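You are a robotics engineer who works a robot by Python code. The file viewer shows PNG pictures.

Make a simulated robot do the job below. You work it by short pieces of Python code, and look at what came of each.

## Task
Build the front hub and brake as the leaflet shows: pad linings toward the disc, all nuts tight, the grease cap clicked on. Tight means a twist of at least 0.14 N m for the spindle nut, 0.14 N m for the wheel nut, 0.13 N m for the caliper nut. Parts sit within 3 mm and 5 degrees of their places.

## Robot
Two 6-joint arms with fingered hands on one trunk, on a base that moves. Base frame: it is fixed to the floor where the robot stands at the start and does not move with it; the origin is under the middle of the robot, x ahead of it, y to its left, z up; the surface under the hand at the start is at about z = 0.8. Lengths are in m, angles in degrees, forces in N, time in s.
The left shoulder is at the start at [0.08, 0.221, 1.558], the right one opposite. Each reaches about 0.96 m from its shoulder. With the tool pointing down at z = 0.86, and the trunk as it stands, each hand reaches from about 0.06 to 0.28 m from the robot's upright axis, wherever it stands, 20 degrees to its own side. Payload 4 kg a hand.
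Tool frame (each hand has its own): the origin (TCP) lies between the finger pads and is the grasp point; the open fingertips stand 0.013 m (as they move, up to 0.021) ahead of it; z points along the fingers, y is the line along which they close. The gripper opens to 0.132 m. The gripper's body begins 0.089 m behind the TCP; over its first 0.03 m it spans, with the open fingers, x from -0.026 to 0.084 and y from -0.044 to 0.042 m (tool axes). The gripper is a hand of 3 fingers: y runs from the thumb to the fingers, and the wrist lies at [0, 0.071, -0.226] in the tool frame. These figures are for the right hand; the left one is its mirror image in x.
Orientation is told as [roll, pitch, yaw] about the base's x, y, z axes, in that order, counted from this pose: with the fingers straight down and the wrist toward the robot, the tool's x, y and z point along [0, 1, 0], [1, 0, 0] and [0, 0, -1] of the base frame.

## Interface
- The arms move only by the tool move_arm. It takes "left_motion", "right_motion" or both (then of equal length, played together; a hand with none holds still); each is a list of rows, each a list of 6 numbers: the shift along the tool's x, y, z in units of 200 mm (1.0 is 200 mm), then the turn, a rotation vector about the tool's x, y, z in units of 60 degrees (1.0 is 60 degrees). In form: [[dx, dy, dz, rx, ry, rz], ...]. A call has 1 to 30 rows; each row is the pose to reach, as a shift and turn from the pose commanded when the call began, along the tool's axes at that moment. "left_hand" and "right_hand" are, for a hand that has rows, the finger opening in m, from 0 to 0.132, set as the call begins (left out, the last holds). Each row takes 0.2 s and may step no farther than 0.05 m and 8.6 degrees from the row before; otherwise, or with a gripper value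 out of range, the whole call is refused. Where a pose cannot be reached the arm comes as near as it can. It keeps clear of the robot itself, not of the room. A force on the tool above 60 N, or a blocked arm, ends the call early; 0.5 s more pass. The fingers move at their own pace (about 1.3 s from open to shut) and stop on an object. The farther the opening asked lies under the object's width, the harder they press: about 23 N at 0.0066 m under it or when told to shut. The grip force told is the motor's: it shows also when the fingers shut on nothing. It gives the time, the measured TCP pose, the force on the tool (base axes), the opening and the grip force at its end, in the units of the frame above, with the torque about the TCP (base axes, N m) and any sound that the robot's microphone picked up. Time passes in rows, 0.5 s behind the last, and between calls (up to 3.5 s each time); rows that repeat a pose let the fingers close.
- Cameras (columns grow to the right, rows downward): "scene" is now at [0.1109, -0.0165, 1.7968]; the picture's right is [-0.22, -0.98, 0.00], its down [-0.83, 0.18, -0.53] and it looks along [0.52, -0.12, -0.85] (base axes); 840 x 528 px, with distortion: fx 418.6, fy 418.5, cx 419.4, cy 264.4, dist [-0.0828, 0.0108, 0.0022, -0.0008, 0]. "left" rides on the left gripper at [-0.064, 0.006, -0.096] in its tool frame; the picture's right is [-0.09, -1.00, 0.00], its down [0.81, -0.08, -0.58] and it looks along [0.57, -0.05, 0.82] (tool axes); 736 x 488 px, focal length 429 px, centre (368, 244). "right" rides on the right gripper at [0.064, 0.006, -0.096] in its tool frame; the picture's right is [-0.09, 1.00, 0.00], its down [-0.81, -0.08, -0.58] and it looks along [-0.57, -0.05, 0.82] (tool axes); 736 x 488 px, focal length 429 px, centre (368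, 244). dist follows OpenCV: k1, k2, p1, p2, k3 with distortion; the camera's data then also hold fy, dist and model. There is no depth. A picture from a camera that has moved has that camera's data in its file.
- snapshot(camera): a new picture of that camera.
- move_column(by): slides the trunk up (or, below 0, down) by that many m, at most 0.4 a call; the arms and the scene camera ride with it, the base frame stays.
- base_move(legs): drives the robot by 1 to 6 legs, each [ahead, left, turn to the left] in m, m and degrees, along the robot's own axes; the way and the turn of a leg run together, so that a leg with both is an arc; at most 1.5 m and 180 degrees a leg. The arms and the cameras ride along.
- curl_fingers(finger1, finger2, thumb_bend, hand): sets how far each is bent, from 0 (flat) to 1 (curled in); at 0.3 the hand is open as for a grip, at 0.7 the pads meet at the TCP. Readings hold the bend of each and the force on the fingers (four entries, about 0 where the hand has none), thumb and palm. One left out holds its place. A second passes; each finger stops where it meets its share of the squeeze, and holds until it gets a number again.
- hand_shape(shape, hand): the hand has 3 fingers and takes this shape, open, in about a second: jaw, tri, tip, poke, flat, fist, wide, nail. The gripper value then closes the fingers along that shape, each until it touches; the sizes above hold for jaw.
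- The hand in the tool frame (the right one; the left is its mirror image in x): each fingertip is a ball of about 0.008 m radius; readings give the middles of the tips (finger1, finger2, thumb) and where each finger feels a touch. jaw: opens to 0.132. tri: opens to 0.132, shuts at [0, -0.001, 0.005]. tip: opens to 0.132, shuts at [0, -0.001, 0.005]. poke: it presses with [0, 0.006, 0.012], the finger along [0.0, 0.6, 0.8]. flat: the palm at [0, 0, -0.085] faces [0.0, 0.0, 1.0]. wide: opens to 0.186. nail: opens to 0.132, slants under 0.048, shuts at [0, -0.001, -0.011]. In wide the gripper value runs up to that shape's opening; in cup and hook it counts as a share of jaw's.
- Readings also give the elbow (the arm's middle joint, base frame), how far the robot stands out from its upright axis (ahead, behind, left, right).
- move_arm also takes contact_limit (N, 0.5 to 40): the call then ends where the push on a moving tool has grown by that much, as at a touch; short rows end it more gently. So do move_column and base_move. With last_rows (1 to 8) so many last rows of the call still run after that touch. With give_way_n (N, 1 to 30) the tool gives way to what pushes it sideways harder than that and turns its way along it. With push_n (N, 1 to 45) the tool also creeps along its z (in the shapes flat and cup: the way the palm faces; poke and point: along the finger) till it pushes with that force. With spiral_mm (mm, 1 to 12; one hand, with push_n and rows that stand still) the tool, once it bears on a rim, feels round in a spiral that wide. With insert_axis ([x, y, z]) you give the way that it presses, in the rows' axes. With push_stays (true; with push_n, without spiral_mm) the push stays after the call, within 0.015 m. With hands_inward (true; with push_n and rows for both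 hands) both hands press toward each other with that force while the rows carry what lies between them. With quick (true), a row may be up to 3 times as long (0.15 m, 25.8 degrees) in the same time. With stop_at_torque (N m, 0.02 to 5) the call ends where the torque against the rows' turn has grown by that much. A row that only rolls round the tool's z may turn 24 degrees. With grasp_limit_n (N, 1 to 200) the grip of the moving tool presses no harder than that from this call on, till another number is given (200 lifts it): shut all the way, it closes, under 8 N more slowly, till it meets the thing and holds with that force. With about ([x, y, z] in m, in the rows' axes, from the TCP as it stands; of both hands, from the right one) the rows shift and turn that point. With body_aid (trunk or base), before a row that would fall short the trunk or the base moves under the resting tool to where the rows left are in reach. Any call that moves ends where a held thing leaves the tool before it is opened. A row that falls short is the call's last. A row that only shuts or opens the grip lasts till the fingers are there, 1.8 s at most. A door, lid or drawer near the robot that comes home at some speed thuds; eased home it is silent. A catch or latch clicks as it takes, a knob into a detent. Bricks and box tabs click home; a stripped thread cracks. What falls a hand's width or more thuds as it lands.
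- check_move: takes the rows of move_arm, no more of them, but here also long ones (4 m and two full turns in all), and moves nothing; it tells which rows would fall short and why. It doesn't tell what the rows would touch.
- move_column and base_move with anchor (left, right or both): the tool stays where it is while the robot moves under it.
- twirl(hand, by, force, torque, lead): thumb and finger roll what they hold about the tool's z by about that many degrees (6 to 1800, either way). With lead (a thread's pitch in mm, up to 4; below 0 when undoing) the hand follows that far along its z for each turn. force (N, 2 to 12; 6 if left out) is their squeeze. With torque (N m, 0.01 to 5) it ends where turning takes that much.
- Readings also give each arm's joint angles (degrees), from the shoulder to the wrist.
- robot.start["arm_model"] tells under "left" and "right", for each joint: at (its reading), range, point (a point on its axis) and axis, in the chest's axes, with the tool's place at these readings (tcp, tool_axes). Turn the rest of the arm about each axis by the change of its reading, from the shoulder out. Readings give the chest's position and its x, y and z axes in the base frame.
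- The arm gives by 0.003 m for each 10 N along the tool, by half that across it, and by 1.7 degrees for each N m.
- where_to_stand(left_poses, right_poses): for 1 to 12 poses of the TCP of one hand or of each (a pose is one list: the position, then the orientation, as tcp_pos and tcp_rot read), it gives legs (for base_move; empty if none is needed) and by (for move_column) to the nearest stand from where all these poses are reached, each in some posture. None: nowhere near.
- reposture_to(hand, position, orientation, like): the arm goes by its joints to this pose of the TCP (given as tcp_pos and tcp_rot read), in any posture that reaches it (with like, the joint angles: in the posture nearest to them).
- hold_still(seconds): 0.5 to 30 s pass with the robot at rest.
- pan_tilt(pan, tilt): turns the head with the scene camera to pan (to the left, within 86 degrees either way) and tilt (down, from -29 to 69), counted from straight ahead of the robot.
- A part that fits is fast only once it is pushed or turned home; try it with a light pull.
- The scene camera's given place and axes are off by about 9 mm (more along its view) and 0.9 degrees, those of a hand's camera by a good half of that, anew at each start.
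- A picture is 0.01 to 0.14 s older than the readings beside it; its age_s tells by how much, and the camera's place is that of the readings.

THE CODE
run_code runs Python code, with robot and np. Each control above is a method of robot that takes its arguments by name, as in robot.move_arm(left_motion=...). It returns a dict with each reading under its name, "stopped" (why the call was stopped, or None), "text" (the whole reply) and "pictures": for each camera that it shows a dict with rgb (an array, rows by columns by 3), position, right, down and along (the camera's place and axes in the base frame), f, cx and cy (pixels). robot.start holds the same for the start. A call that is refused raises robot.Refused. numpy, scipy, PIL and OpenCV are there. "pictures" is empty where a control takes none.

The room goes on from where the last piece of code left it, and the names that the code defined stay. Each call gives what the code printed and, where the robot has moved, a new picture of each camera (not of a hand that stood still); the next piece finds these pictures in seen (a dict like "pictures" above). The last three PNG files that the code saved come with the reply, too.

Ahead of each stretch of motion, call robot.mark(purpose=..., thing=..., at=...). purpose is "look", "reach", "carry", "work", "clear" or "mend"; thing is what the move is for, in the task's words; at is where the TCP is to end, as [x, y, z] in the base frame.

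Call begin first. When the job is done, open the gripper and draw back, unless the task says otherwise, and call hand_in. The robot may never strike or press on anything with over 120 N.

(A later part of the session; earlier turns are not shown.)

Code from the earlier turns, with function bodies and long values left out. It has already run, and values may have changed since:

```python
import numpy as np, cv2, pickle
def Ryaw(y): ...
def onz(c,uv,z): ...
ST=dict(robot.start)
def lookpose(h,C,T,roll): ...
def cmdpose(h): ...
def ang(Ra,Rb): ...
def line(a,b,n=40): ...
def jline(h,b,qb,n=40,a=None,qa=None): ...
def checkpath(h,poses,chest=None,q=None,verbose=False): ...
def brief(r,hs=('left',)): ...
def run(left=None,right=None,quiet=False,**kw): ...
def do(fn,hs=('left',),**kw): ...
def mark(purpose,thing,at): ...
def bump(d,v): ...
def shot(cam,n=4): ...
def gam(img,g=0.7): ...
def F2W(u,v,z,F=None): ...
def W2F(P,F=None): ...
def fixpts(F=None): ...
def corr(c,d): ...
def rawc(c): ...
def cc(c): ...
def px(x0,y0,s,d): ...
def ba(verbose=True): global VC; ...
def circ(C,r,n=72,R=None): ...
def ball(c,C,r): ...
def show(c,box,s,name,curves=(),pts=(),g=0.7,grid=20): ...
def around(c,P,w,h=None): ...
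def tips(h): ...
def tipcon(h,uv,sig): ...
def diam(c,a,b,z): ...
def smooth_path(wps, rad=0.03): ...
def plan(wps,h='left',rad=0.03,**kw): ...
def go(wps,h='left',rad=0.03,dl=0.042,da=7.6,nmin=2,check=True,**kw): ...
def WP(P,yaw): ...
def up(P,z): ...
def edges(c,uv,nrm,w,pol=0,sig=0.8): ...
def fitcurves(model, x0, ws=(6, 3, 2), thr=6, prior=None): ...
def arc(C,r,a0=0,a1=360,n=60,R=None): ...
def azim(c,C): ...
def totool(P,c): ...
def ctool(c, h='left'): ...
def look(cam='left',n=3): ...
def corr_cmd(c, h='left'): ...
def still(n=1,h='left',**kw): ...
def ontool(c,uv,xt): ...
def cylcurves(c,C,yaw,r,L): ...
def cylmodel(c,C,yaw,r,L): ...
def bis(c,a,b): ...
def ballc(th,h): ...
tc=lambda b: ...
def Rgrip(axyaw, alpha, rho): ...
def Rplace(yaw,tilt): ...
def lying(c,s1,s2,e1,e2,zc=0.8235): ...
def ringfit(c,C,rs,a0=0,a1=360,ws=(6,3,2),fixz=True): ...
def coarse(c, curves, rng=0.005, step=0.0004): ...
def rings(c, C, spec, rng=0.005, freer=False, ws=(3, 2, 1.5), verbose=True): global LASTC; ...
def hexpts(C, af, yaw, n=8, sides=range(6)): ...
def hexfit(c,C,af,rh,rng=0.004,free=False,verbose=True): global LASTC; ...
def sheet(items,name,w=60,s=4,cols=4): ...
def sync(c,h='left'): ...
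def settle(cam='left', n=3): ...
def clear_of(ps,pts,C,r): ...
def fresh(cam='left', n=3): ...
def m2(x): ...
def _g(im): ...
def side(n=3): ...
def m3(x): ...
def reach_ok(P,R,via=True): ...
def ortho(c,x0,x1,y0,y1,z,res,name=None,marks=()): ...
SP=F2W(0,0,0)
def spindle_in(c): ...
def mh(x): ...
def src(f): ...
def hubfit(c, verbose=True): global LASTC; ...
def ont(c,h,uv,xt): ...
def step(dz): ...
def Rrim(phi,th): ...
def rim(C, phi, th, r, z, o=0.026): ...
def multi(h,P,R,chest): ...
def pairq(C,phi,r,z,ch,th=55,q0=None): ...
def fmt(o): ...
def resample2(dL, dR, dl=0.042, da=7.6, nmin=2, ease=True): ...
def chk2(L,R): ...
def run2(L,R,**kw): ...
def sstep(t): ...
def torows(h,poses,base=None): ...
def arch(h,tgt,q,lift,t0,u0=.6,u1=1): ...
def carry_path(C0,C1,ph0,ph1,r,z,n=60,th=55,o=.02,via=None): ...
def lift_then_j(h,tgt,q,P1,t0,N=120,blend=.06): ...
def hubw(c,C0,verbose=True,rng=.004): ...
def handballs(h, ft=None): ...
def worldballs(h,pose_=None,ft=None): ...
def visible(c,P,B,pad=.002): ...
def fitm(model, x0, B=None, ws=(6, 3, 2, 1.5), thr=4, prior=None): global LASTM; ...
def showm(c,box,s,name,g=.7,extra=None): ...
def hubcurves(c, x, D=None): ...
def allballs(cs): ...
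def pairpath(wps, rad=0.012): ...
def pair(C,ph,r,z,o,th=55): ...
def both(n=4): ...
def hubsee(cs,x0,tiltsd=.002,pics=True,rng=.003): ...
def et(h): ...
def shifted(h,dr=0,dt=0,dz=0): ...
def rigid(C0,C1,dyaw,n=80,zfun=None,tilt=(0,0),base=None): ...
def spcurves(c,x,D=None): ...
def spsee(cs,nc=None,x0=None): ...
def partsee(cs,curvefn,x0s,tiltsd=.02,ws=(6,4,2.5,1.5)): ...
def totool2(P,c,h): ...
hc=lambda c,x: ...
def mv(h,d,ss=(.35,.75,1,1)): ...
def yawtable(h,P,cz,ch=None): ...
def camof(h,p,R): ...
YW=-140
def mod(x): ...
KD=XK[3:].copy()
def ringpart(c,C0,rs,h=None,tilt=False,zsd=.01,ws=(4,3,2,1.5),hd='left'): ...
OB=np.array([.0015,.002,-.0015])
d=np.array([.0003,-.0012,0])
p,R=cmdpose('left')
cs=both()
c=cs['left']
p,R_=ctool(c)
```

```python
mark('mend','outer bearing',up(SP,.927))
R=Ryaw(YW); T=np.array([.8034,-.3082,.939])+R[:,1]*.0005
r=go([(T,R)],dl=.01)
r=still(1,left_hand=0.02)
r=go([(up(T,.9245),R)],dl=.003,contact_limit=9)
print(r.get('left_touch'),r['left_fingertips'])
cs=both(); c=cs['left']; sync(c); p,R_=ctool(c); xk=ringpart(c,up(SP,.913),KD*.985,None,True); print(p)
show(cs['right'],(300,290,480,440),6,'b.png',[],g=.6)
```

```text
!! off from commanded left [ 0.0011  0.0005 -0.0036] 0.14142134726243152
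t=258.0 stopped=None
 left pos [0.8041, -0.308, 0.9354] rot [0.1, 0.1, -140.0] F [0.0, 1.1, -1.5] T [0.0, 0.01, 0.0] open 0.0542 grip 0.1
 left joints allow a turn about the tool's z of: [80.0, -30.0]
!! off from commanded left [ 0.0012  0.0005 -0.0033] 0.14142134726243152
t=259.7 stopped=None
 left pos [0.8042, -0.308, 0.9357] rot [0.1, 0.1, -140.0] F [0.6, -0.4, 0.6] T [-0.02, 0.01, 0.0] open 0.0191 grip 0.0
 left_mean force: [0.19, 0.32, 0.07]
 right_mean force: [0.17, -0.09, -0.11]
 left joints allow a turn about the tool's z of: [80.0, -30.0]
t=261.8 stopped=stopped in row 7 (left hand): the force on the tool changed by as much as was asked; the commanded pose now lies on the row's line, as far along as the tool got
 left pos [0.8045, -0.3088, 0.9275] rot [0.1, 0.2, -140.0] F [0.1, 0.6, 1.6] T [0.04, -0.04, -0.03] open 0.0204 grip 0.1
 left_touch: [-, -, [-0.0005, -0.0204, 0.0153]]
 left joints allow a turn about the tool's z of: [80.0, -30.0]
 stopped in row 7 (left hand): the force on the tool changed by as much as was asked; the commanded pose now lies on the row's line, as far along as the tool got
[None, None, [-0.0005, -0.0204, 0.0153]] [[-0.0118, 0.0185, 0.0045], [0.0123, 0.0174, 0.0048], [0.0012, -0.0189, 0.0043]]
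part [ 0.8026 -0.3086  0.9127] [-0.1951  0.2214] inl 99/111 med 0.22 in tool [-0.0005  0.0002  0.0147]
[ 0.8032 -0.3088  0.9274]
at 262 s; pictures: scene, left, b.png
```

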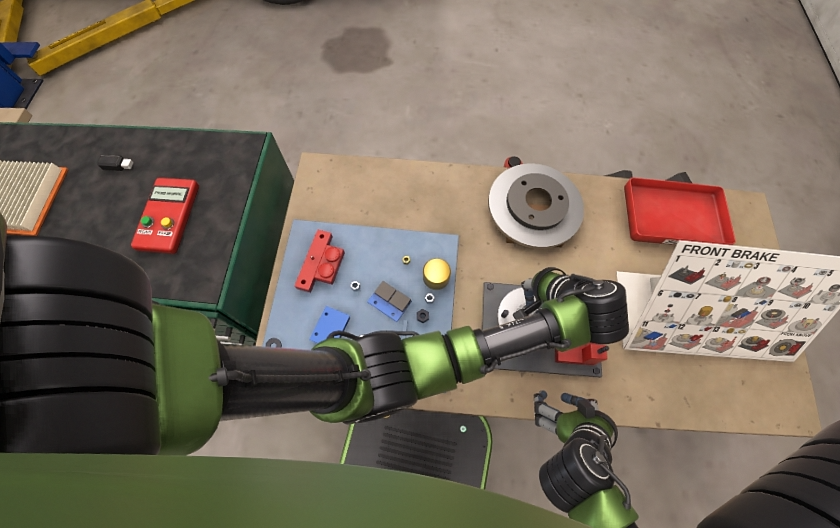

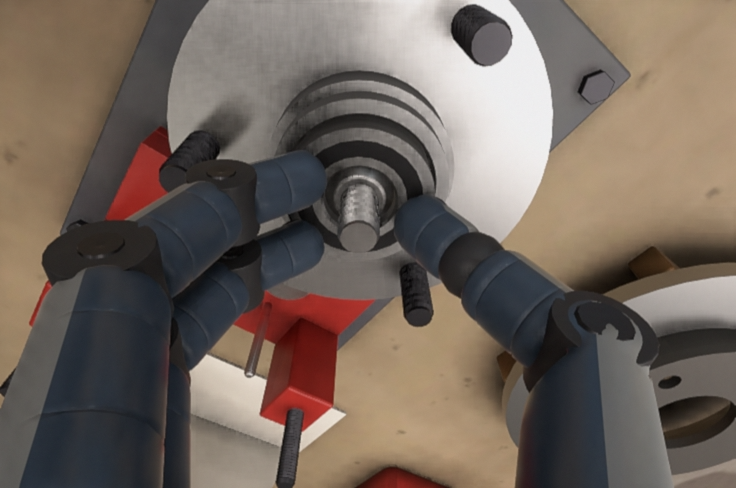

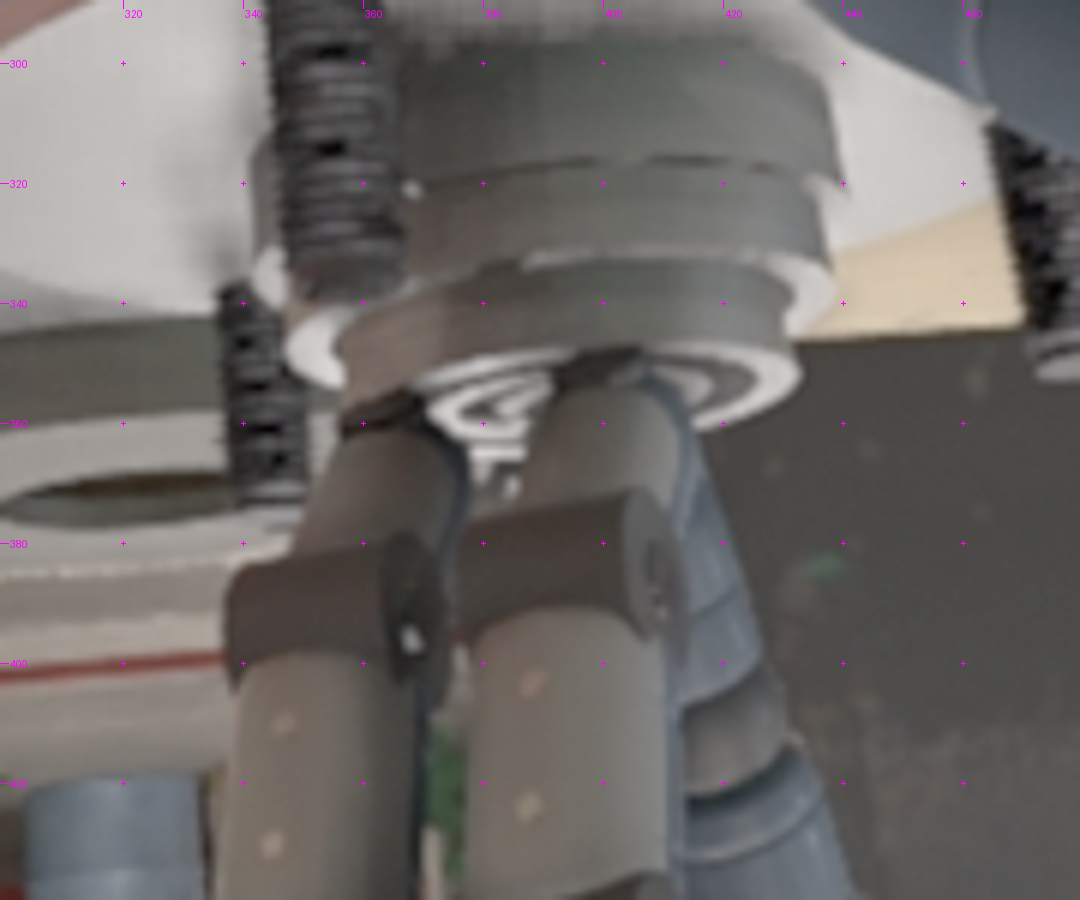

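```python
p,R=cmdpose('left'); mark('clear','outer bearing',up(p,.965))
r=go([(up(p,.965),R)],dl=.02)
WA=np.array([.6326,.2272,.812]); S13=look('scene',4); xw=rings(S13,WA,[(.0185,0)],rng=.004,freer=True)
for yw in(-30,-15,0):
    wps=[WP([.80,-.20,.98],-122),WP([.76,.02,.95],-75),WP([.66,.20,.90],yw-10),WP(up(xw,.855),yw)]
    ps,cp=plan(wps,rad=.08); print(yw,len(ps),cp,robot.check_move(left_motion=torows('left',ps))['text'][:160])
```

```text
t=262.8 stopped=None
 left pos [0.8033, -0.3087, 0.9631] rot [0.2, 0.1, -140.0] F [0.1, 0.2, -0.3] T [-0.01, -0.01, -0.01] open 0.0210 grip 0.1
 left joints allow a turn about the tool's z of: [80.0, -20.0]
rings [0.6356 0.2285 0.812 ] [0.0161] inl 47/60 med 0.37
-30 17 {'err': np.float64(28.7), 'margin': np.float64(0.0), 'jump': np.float64(9.7), 'elbow': 84, 'q': array([  30.,  -23.,    0.,  106.,  -35., -104.,  -62.])} left hand would fall short: row 4, 5, 6, 7, 8, 9, 10, 11, 12, 13, 14, 15, 16, 17 (row 4: joint 5 at its end (1 is at the shoulder); short by 0.024 m and 5.0 deg
-15 18 {'err': np.float64(28.8), 'margin': np.float64(0.0), 'jump': np.float64(8.5), 'elbow': 84, 'q': array([  32.,  -21.,    0.,  105.,  -31., -111.,  -52.])} left hand would fall short: row 4, 5, 6, 7, 8, 9, 10, 11, 12, 13, 14, 15, 16, 17, 18 (row 4: joint 5 at its end (1 is at the shoulder); short by 0.03 m and 6.0 
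0 20 {'err': np.float64(31.9), 'margin': np.float64(0.0), 'jump': np.float64(7.6), 'elbow': 84, 'q': array([  36.,  -20.,    0.,  104.,  -25., -115.,  -41.])} left hand would fall short: row 4, 5, 6, 7, 8, 9, 10, 11, 12, 13, 14, 15, 16, 17, 18, 19, 20 (row 4: joint 5 at its end (1 is at the shoulder); short by 0.03 m
at 263 s; pictures: scene, left
```

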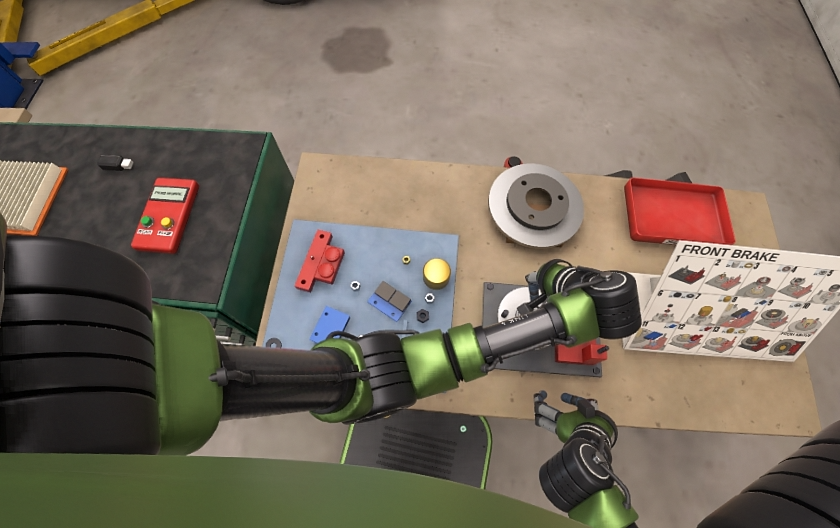

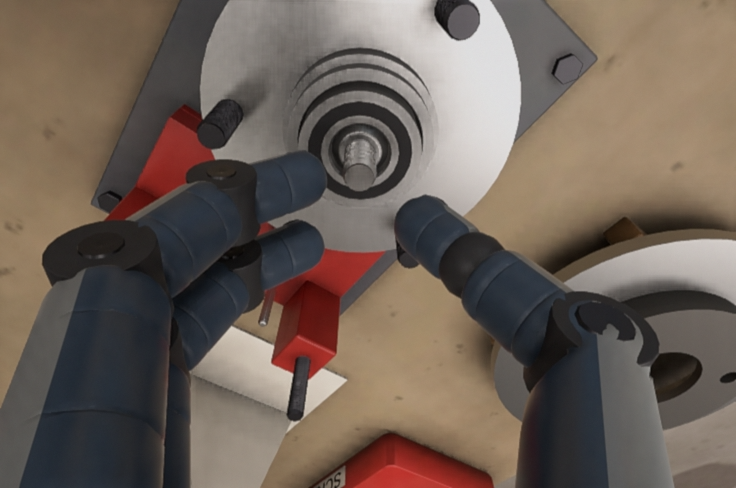

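```python
def shoulder(h='left'):
    return np.array(ST['chest position'])+np.array(ST['chest axes']).T@np.array([.074,.2208*(1 if h=='left' else -1),0])
def azs(P,h='left'): return np.degrees(np.arctan2(*(np.array(P)-shoulder(h))[1::-1]))
def polar(P,z,rel,h='left'): return WP(up(P,z),azs(P,h)+rel)
def trypath(wps,h='left',rad=.08,**kw):
    ps,cp=plan(wps,h,rad=rad,**kw); sub=[ps[i] for i in np.unique(np.linspace(0,len(ps)-1,min(30,len(ps))).round().astype(int))]
    t=robot.check_move(**{h+'_motion':torows(h,sub)})['text']; print(len(ps),{k:(v.tolist() if hasattr(v,'tolist') else v) for k,v in cp.items()},t[:170].replace('\n',' ')); return t.startswith('every')
for yw in(-60,-45,-30,-20,-10):
    wps=[polar([.80,-.21,0],.975,-100),polar([.79,.02,0],.91,-100),WP([.69,.20,.87],yw-12),WP(up(xw,.85),yw),WP(up(xw,.812),yw)]
    print(yw,end=' '); trypath(wps)
```

```text
-60 18 {'err': 0.0, 'margin': 11.3, 'jump': 9.1, 'elbow': 85, 'q': [27.0, -26.0, 0.0, 101.0, -41.0, -81.0, -78.0]} left hand would fall short: row 15, 16, 17, 18 (row 15: the arm would meet the robot's body; short by 0.008 m and 2.0 degrees; the last pose is in reach with the trunk mo
-45 19 {'err': 0.0, 'margin': 11.3, 'jump': 8.5, 'elbow': 85, 'q': [28.0, -23.0, 0.0, 99.0, -38.0, -90.0, -68.0]} left hand would fall short: row 17, 18, 19 (row 17: the arm would meet the robot's body; short by 0.032 m and 8.0 degrees; another posture of the arm reaches the last pos
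-30 21 {'err': 0.0, 'margin': 9.3, 'jump': 8.4, 'elbow': 85, 'q': [30.0, -21.0, 0.0, 98.0, -34.0, -98.0, -58.0]} every row is in reach left fingertips at the last pose, as now bent (base frame): [[0.649, 0.211, 0.807], [0.661, 0.232, 0.807], [0.623, 0.24, 0.808]]
-20 23 {'err': 0.0, 'margin': 4.4, 'jump': 8.2, 'elbow': 85, 'q': [31.0, -20.0, 0.0, 97.0, -31.0, -103.0, -52.0]} every row is in reach left fingertips at the last pose, as now bent (base frame): [[0.652, 0.213, 0.807], [0.661, 0.235, 0.807], [0.622, 0.237, 0.808]]
-10 24 {'err': 0.2, 'margin': 0.0, 'jump': 8.3, 'elbow': 85, 'q': [33.0, -18.0, 0.0, 96.0, -28.0, -107.0, -45.0]} every row is in reach left fingertips at the last pose, as now bent (base frame): [[0.655, 0.215, 0.807], [0.659, 0.239, 0.807], [0.621, 0.234, 0.808]]
at 263 s; pictures: scene
```

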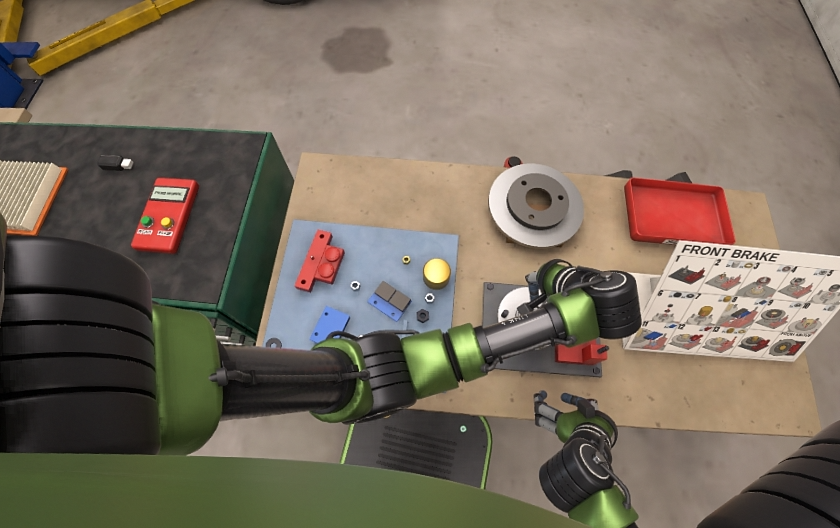

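```python
yw=-25
mark('reach','spindle washer',up(xw,.812))
r=do('hand_shape',shape='nail',hand='left')
wps=[polar([.80,-.21,0],.975,-100),polar([.79,.02,0],.91,-100),WP([.69,.20,.87],yw-12),WP(up(xw,.845),yw)]
r=go(wps,rad=.08,left_hand=0.046); print(r['left_fingertips'])
settle(); c=fresh(); sync(c); show(c,(150,40,600,360),2.6,'a.png',[ball(c,t,.008) for t in tips('left')],g=.8)
```

```text
t=263.7 stopped=None
 left pos [0.8035, -0.3086, 0.963] rot [0.1, 0.1, -140.0] F [-0.3, -1.0, -0.5] T [0.03, 0.01, 0.0] open 0.1318 grip 0.1
!! off from commanded left [0.0048 0.0021 0.0004] 0.4896124812328872
t=269.0 stopped=None
 left pos [0.6404, 0.2306, 0.8454] rot [0.2, -0.4, -25.2] F [0.2, -0.2, 0.0] T [-0.02, 0.01, -0.03] open 0.0450 grip 0.1
 left joints allow a turn about the tool's z of: [10.0, -20.0]
[[-0.0124, 0.0309, -0.01], [0.0121, 0.0311, -0.0097], [0.0001, -0.032, -0.0125]]
at 269 s; pictures: scene, left, a.png
```

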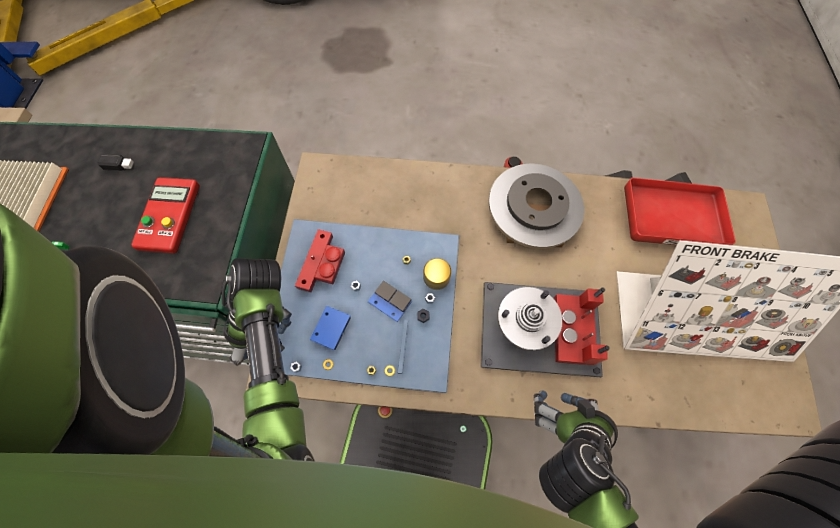

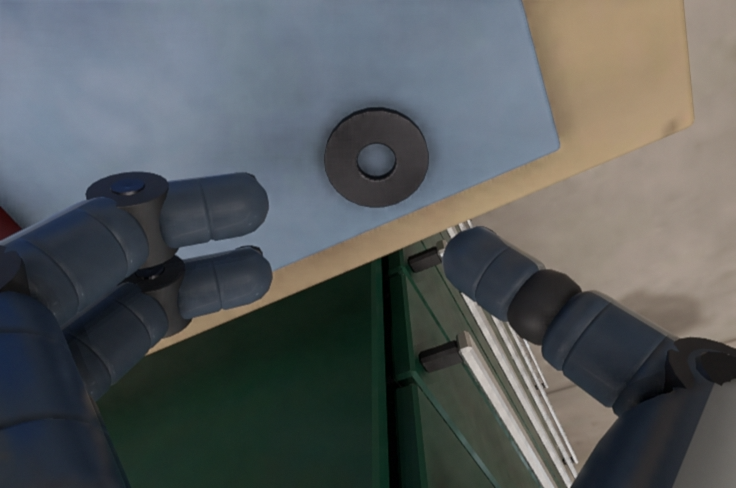

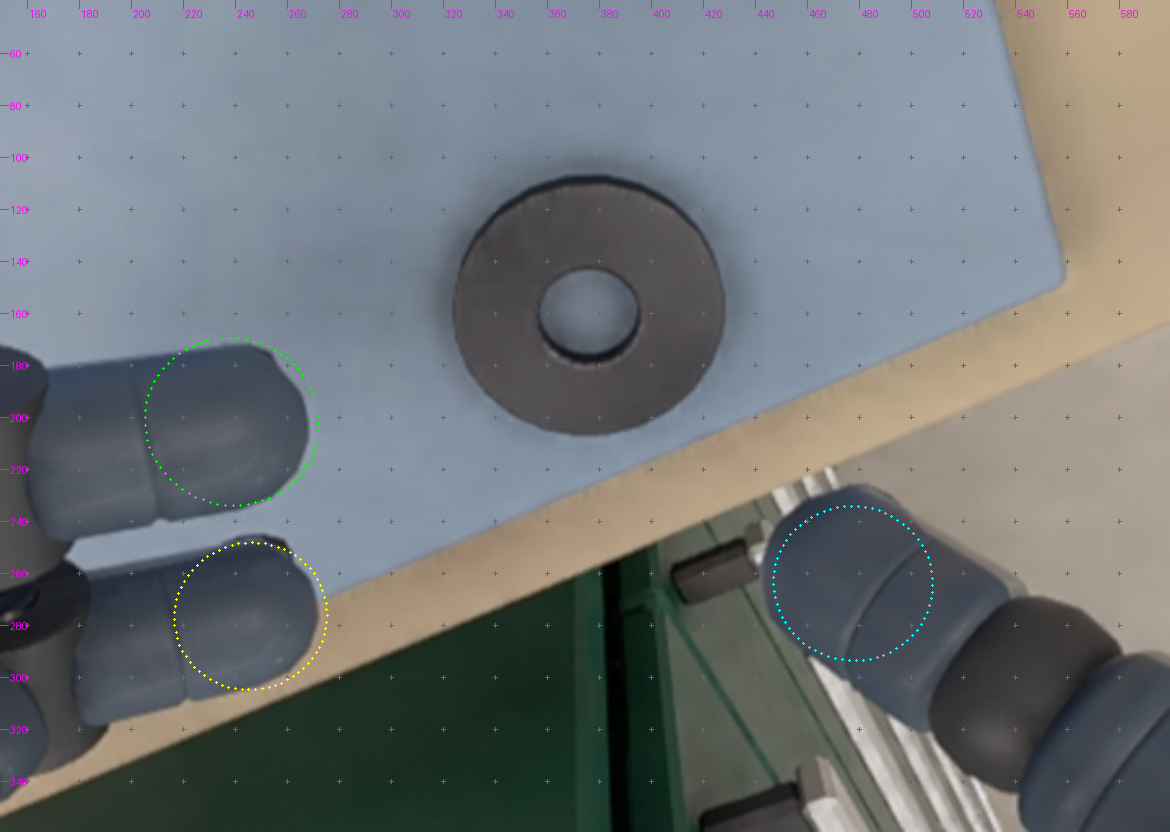

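```python
def ringfree(c,C0,rs,z0=.808,ws=(4,3,2,1.5),hd='left'):
    B=allballs({hd:c})
    def mod(x):
        C=x[:3]; az=azim(c,C)
        return [(c,arc(C,r_)) for r_ in x[3:]]+[(c,arc(up(C,z0),x[3],az-45,az+45,30))]
    x,q=fitm(mod,np.r_[C0,rs],B,ws=ws); print('ring',x[:3],x[3:],q,'in tool',totool2(x[:3],c,hd)); return x
xw=ringfree(c,onz(c,(376,159.5),.811),[.018,.0066],ws=(2,1.5,1.2)); showm(c,(310,95,445,220),7,'a.png',g=1); print(ctool(c)[0])
```

```text
ring [0.6339 0.228  0.8081] [0.0188 0.0063] inl 121/150 med 0.31 in tool [-0.004  -0.0052  0.0383]
[0.64   0.2294 0.8465]
at 269 s; pictures: a.png
```

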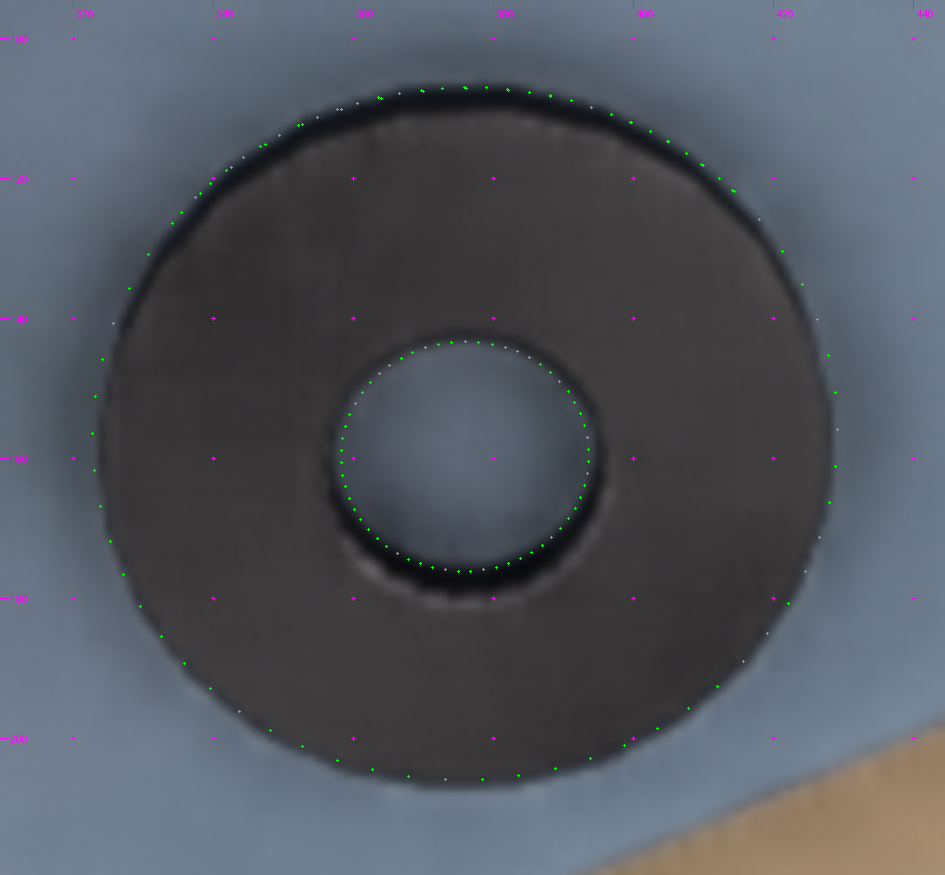

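```python
xw=onz(c,(376,159.3),.811); print(xw)
R=Ryaw(yw); T=up(xw,.8115)+R[:,1]*.001
r=go([(up(T,.828),R),(T,R)],dl=.012,rad=.012)
r=still(6,push_n=3); print(r.get('left_touch'),r['left_fingertips'])
settle(); c=fresh(); print(ctool(c)[0]); xw=ringpart(c,xw,[.018,.0066],None,False,.001); show(c,(190,130,540,340),3.4,'a.png',[],g=.8)
```

```text
[0.6334 0.2265 0.811 ]
t=270.1 stopped=None
 left pos [0.634, 0.226, 0.8086] rot [0.0, 0.1, -25.3] F [-0.2, -0.2, -0.5] T [0.02, -0.01, 0.0] open 0.0450 grip 0.1
 left joints allow a turn about the tool's z of: [10.0, -40.0]
t=272.0 stopped=None
 left pos [0.6335, 0.2264, 0.8064] rot [0.2, 0.4, -24.8] F [0.6, -0.7, 3.2] T [0.01, 0.04, -0.03] open 0.0458 grip 0.0
 left_mean force: [-0.38, 0.09, 1.75]
 left_touch: [[-0.0127, 0.0271, -0.0018], [0.0108, 0.0263, -0.0018], [-0.0009, -0.0319, -0.0017]]
 right_mean force: [-0.17, 0.21, -0.05]
 left joints allow a turn about the tool's z of: [20.0, -50.0]
[[-0.0127, 0.0271, -0.0018], [0.0108, 0.0263, -0.0018], [-0.0009, -0.0319, -0.0017]] [[-0.0121, 0.0305, -0.0104], [0.0121, 0.0304, -0.0106], [0.0001, -0.032, -0.0125]]
[0.6336 0.2257 0.8056]
part [0.6332 0.2268 0.8112] [-0. -0.] inl 108/120 med 0.29 in tool [ 0.0008 -0.0008 -0.0056]
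at 272 s; pictures: scene, left, a.png
```

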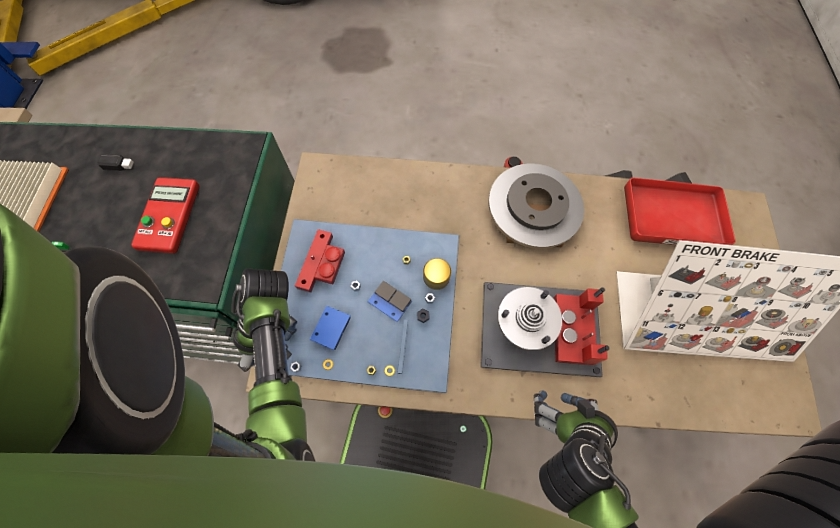

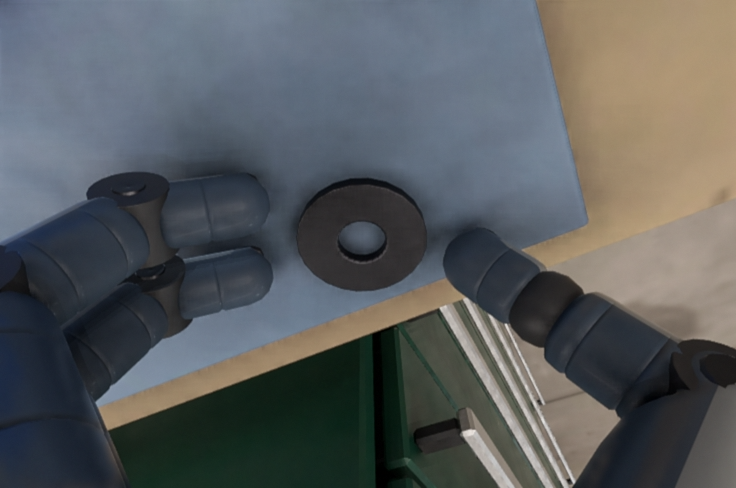

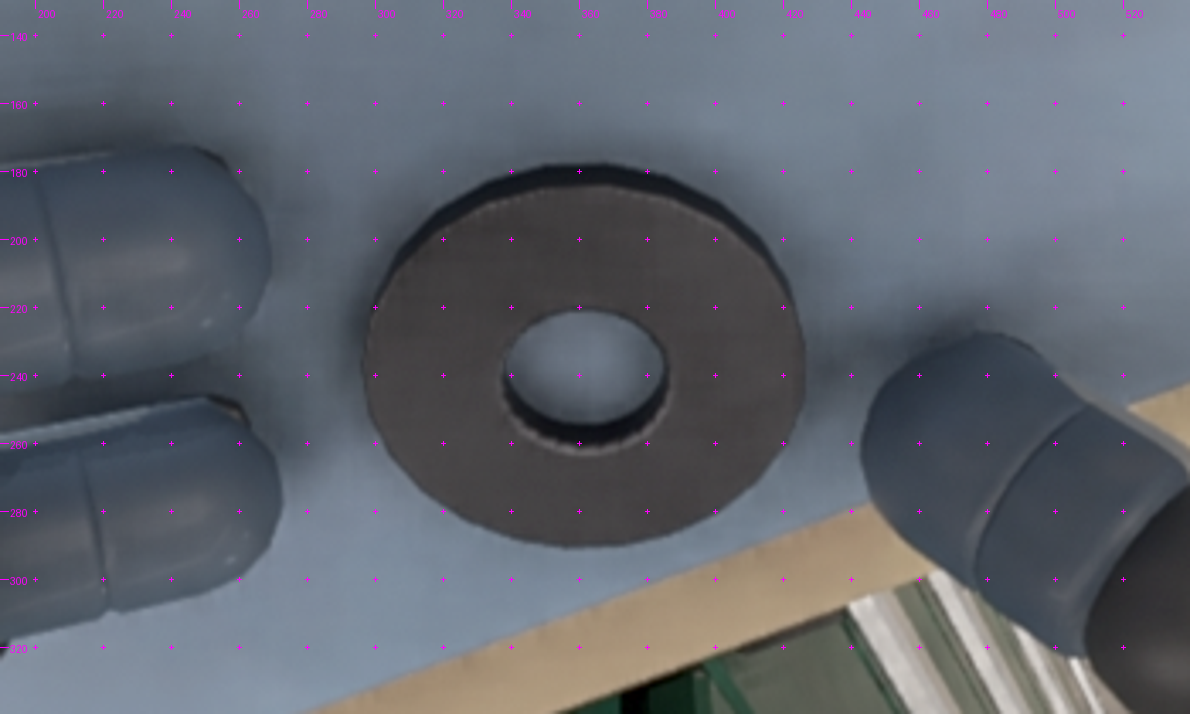

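```python
r=still(8,left_hand=0.0,grasp_limit_n=5,push_n=3); print(r.get('left_touch'),r['left_fingertips'],r['left_finger forces'])
settle(); c=fresh(); sync(c); show(c,(190,130,540,340),3.4,'a.png',[],g=.8)
```

```text
t=273.7 stopped=None
 left pos [0.6336, 0.2262, 0.8068] rot [0.3, 0.4, -24.8] F [-0.1, 0.6, 3.3] T [0.04, 0.05, -0.01] open 0.0247 grip 5.2
 left_mean force: [-0.27, 0.18, 3.41]
 left_touch: [[-0.0069, 0.0139, -0.003], [0.007, 0.0158, -0.0035], [-0.001, -0.0191, -0.0053]]
 right_mean force: [0.08, -0.21, -0.1]
 left joints allow a turn about the tool's z of: [10.0, -50.0]
[[-0.0069, 0.0139, -0.003], [0.007, 0.0158, -0.0035], [-0.001, -0.0191, -0.0053]] [[-0.0118, 0.0193, -0.0111], [0.0124, 0.0205, -0.0108], [0.0009, -0.0221, -0.0134]] [2.1, 2.3, 0.1, 0.1, 5.6, 0.0]
at 274 s; pictures: scene, left, a.png
```

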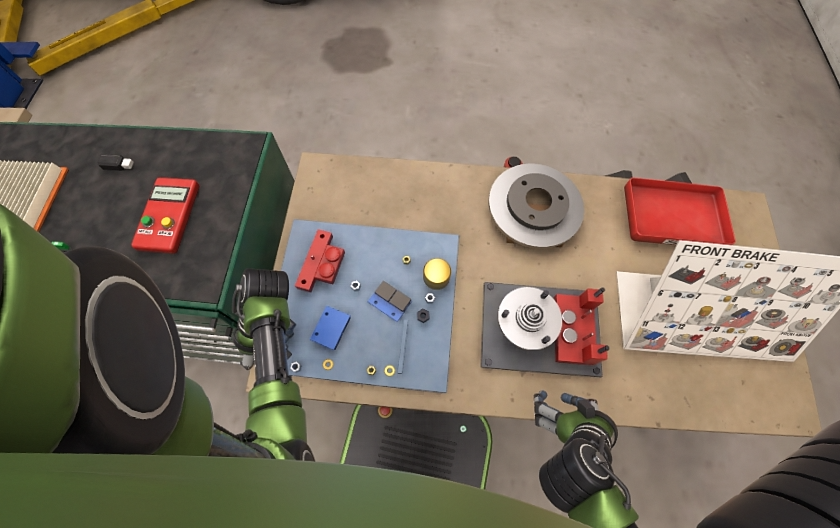

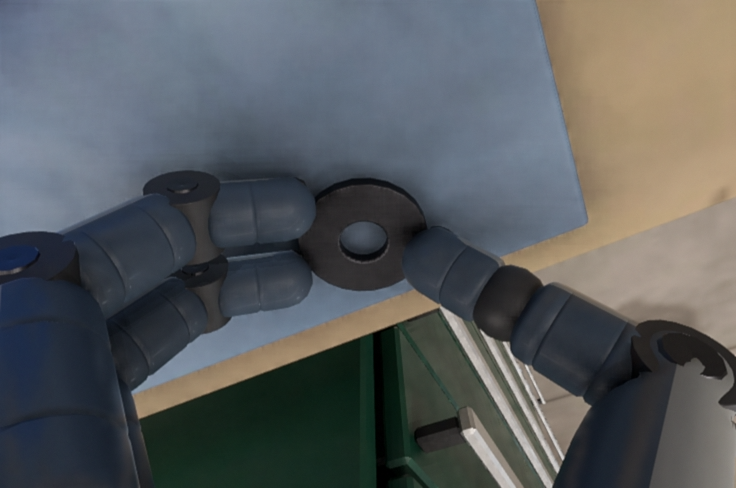

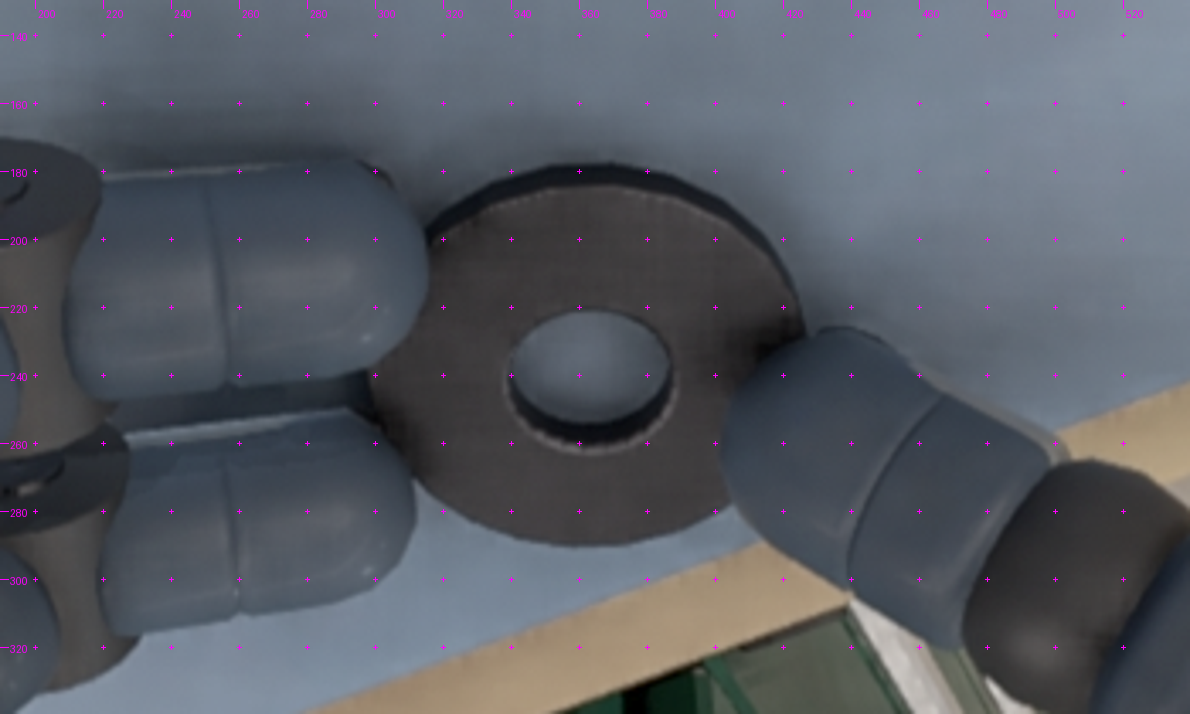

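```python
mark('carry','spindle washer',up(SP,.912))
p,R=cmdpose('left')
r=run(left=[(p+[0,0,d],R) for d in(.004,.010,.018,.024)]); print(r.get('left_touch'),r['left_fingertips'],r['left_finger forces'])
settle(); c=fresh(); p,R_=ctool(c); xw=ringpart(c,p+R_@[.0008,-.001,-.005],[.018,.0066],None,True); showm(c,(270,150,470,320),5,'a.png',g=.8)
```

```text
t=275.0 stopped=None
 left pos [0.6327, 0.2271, 0.8292] rot [0.1, 0.3, -24.9] F [-0.8, 0.2, 0.2] T [-0.01, 0.03, 0.02] open 0.0239 grip 5.4
 left_touch: [[-0.0075, 0.0141, -0.0033], [0.0071, 0.0153, -0.0032], [-0.0018, -0.0205, -0.0019]]
 left joints allow a turn about the tool's z of: [10.0, -30.0]
[[-0.0075, 0.0141, -0.0033], [0.0071, 0.0153, -0.0032], [-0.0018, -0.0205, -0.0019]] [[-0.0118, 0.0193, -0.0111], [0.0124, 0.0192, -0.0104], [0.0009, -0.0221, -0.0134]] [1.7, 1.5, 0.1, 0.1, 3.4, 0.0]
part [0.6318 0.2293 0.8368] [-1.9585 -1.7161] inl 68/88 med 0.34 in tool [ 0.0003 -0.002  -0.006 ]
at 275 s; pictures: scene, left, a.png
```

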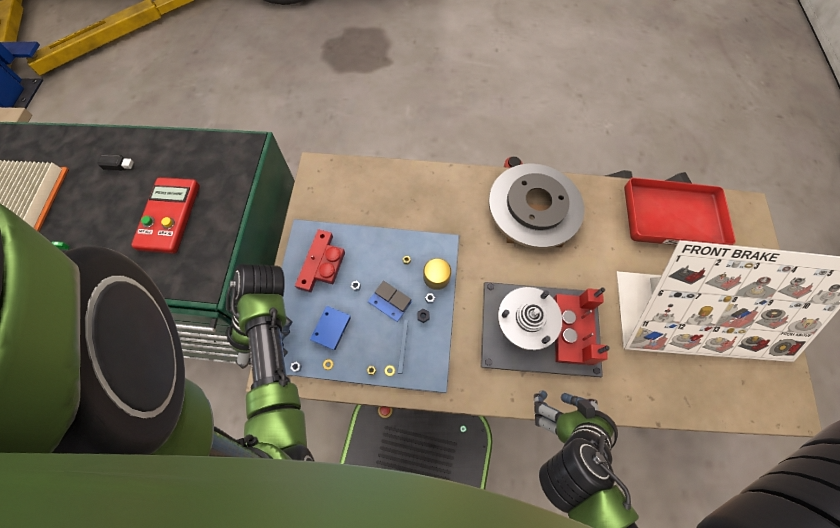

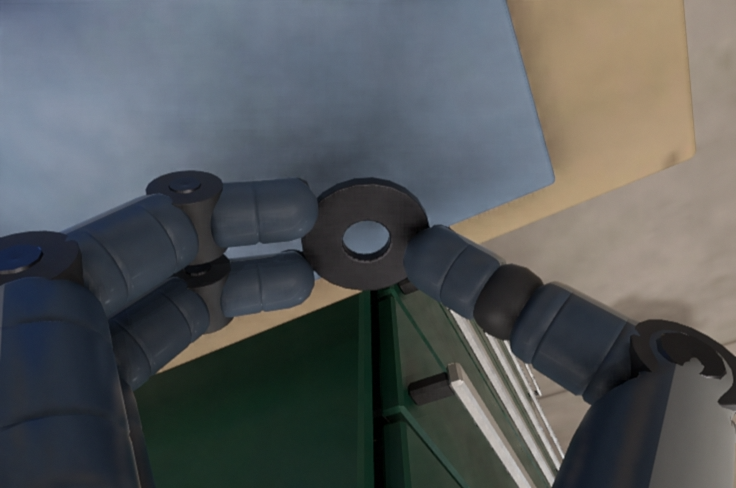

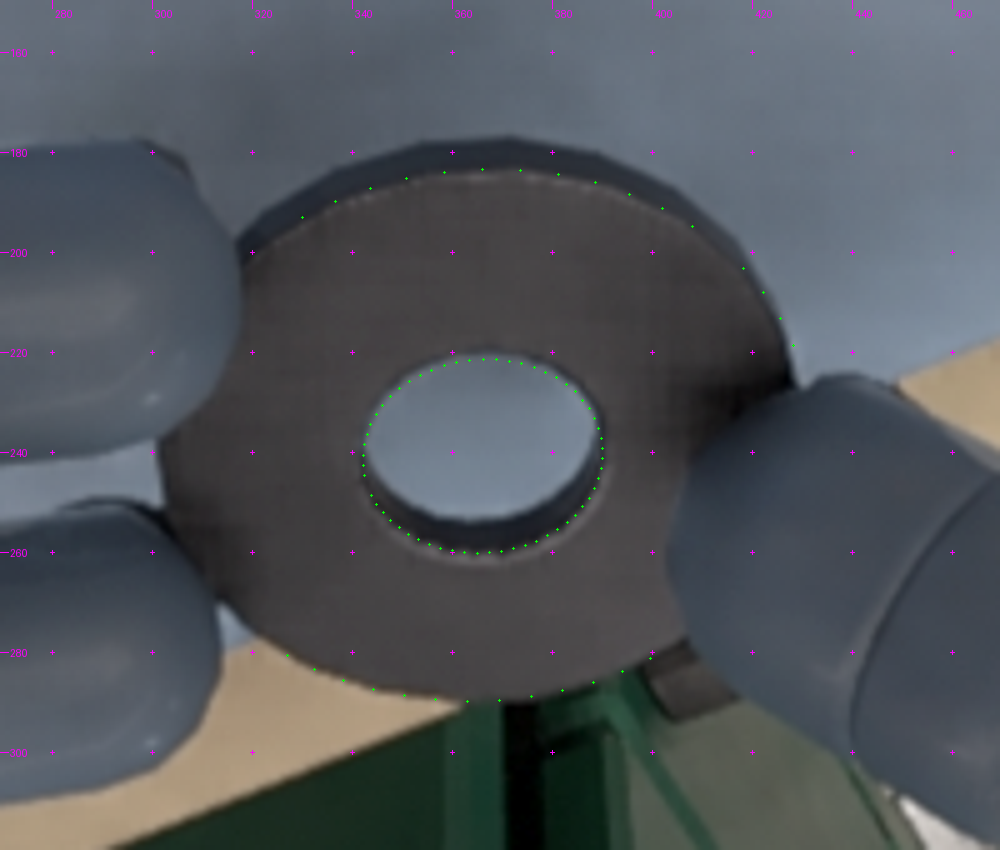

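```python
OW=np.array([.0004,-.0018,-.0057]); SP2=np.array([.8032,-.3082,0]); Y2=-128; R=Ryaw(Y2); T=up(SP2,.941)-R@[OW[0],OW[1],0]
wps=[WP([.66,.215,.875],yw-8),polar([.78,.03,0],.915,-100),polar([.80,-.20,0],.962,-95),(up(T,.958),R),(T,R)]
if trypath(wps,rad=.07,dl=.032,da=6): r=go(wps,rad=.07,dl=.032,da=6)
cs=both(); c=cs['left']; sync(c); p,R_=ctool(c); xw=ringpart(c,p+R_@OW,[.018,.0068],None,True,.001)
HWl=partsee({'left':c},hc,np.r_[.8034,-.3078,.8858,0,0,-22],tiltsd=.002)
show(c,(260,110,470,320),5,'a.png',[circ(up(HWl['left'],.934),.005),circ(xw[:3],.0068)],g=.8); show(cs['right'],(320,320,480,460),6,'b.png',[],g=.6)
```

```text
27 {'err': 0.0, 'margin': 6.8, 'jump': 6.9, 'elbow': 72, 'q': [-60.0, 22.0, 0.0, 72.0, -38.0, -107.0, -75.0]} left hand would fall short: row 4 (row 4: the arm would meet the robot's body; short by 0.013 m and 5.0 degrees; another posture of the arm reaches the last pose; with bo
part [0.6323 0.2308 0.8345] [-0.1221 -2.7535] inl 79/88 med 0.17 in tool [ 0.0018 -0.0022 -0.0036]
numpy/_core/fromnumeric.py:3860: RuntimeWarning: Mean of empty slice.
  return _methods._mean(a, axis=axis, dtype=dtype,
numpy/_core/_methods.py:144: RuntimeWarning: invalid value encountered in scalar divide
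  ret = ret.dtype.type(ret / rcount)
left [ 0.8034 -0.3078  0.8858] [0. 0.] inl 0/0 med nan in tool [-0.4152  0.3789 -0.0563]
at 275 s; pictures: scene, a.png, b.png
```

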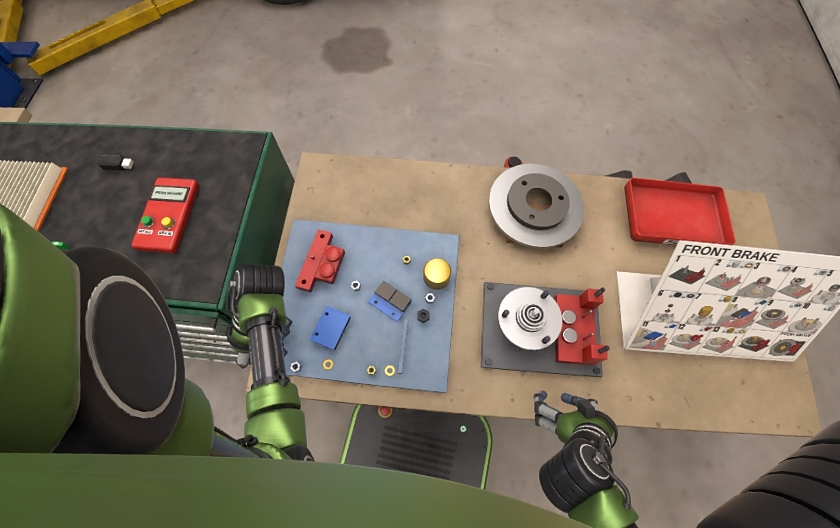

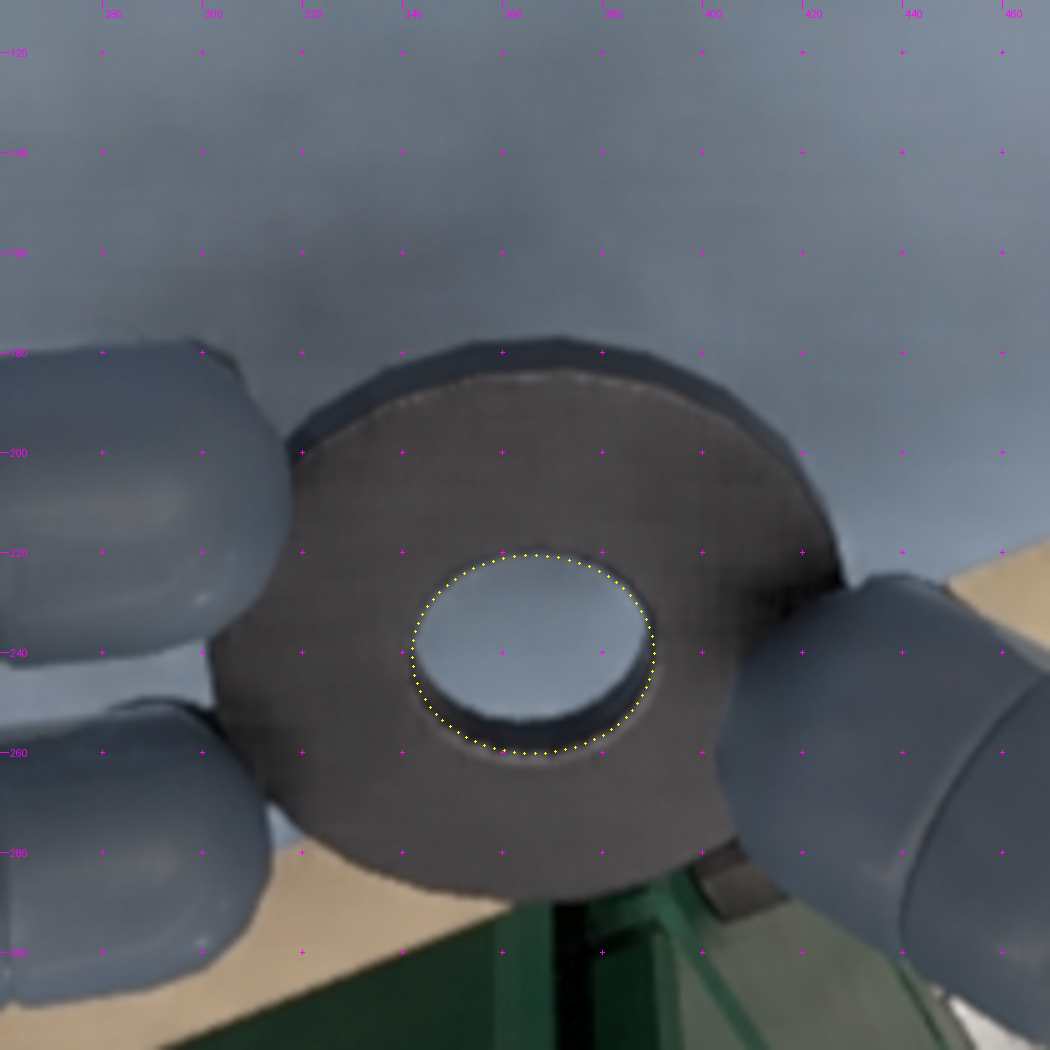

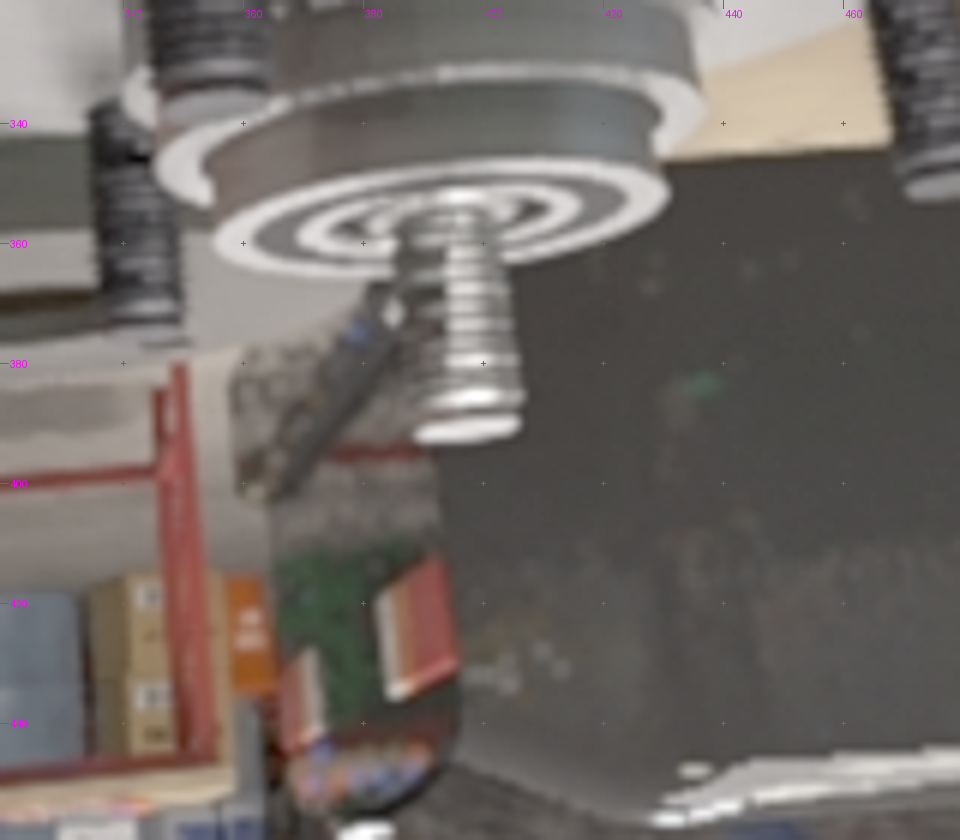

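```python
wps=[WP([.685,.205,.865],yw-8),polar([.785,.03,0],.915,-100),polar([.80,-.20,0],.962,-95),(up(T,.958),R),(T,R)]
assert trypath(wps,rad=.07,dl=.032,da=6)
r=go(wps,rad=.07,dl=.032,da=6)
cs=both(); c=cs['left']; sync(c); p,R_=ctool(c); xw=ringpart(c,p+R_@OW,[.018,.0066],None,True,.0003)
HWl=partsee({'left':c},hc,np.r_[.8034,-.3078,.8858,0,0,-22],tiltsd=.002)
show(c,(260,110,470,320),5,'a.png',[circ(up(HWl['left'],.934),.005),circ(xw[:3],.0068)],g=.8); show(cs['right'],(320,320,480,460),6,'b.png',[],g=.6)
```

```text
28 {'err': 0.0, 'margin': 6.1, 'jump': 6.7, 'elbow': 72, 'q': [-60.0, 22.0, 0.0, 72.0, -38.0, -107.0, -75.0]} every row is in reach left fingertips at the last pose, as now bent (base frame): [[0.779, -0.32, 0.95], [0.797, -0.334, 0.95], [0.813, -0.296, 0.952]]
!! off from commanded left [-0.0027 -0.0015 -0.0043] 0.509696116805612
t=281.1 stopped=None
 left pos [0.7991, -0.3109, 0.9367] rot [-0.1, 0.3, -128.4] F [0.3, 1.0, 0.3] T [0.02, 0.02, -0.01] open 0.0233 grip 5.1
 left_touch: [[-0.0079, 0.0142, -0.0035], [0.0069, 0.0139, -0.0013], [-0.0021, -0.0191, -0.0033]]
 left joints allow a turn about the tool's z of: [100.0, -10.0]
part [ 0.8015 -0.311   0.9434] [0.1877 1.7454] inl 62/85 med 0.43 in tool [ 0.0003 -0.0011 -0.0057]
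left [ 0.8038 -0.3082  0.8852] [-0.0872 -0.2528] inl 140/176 med 0.25 in tool [ 0.0005 -0.0045  0.0525]
at 281 s; pictures: scene, left, a.png, b.png
```

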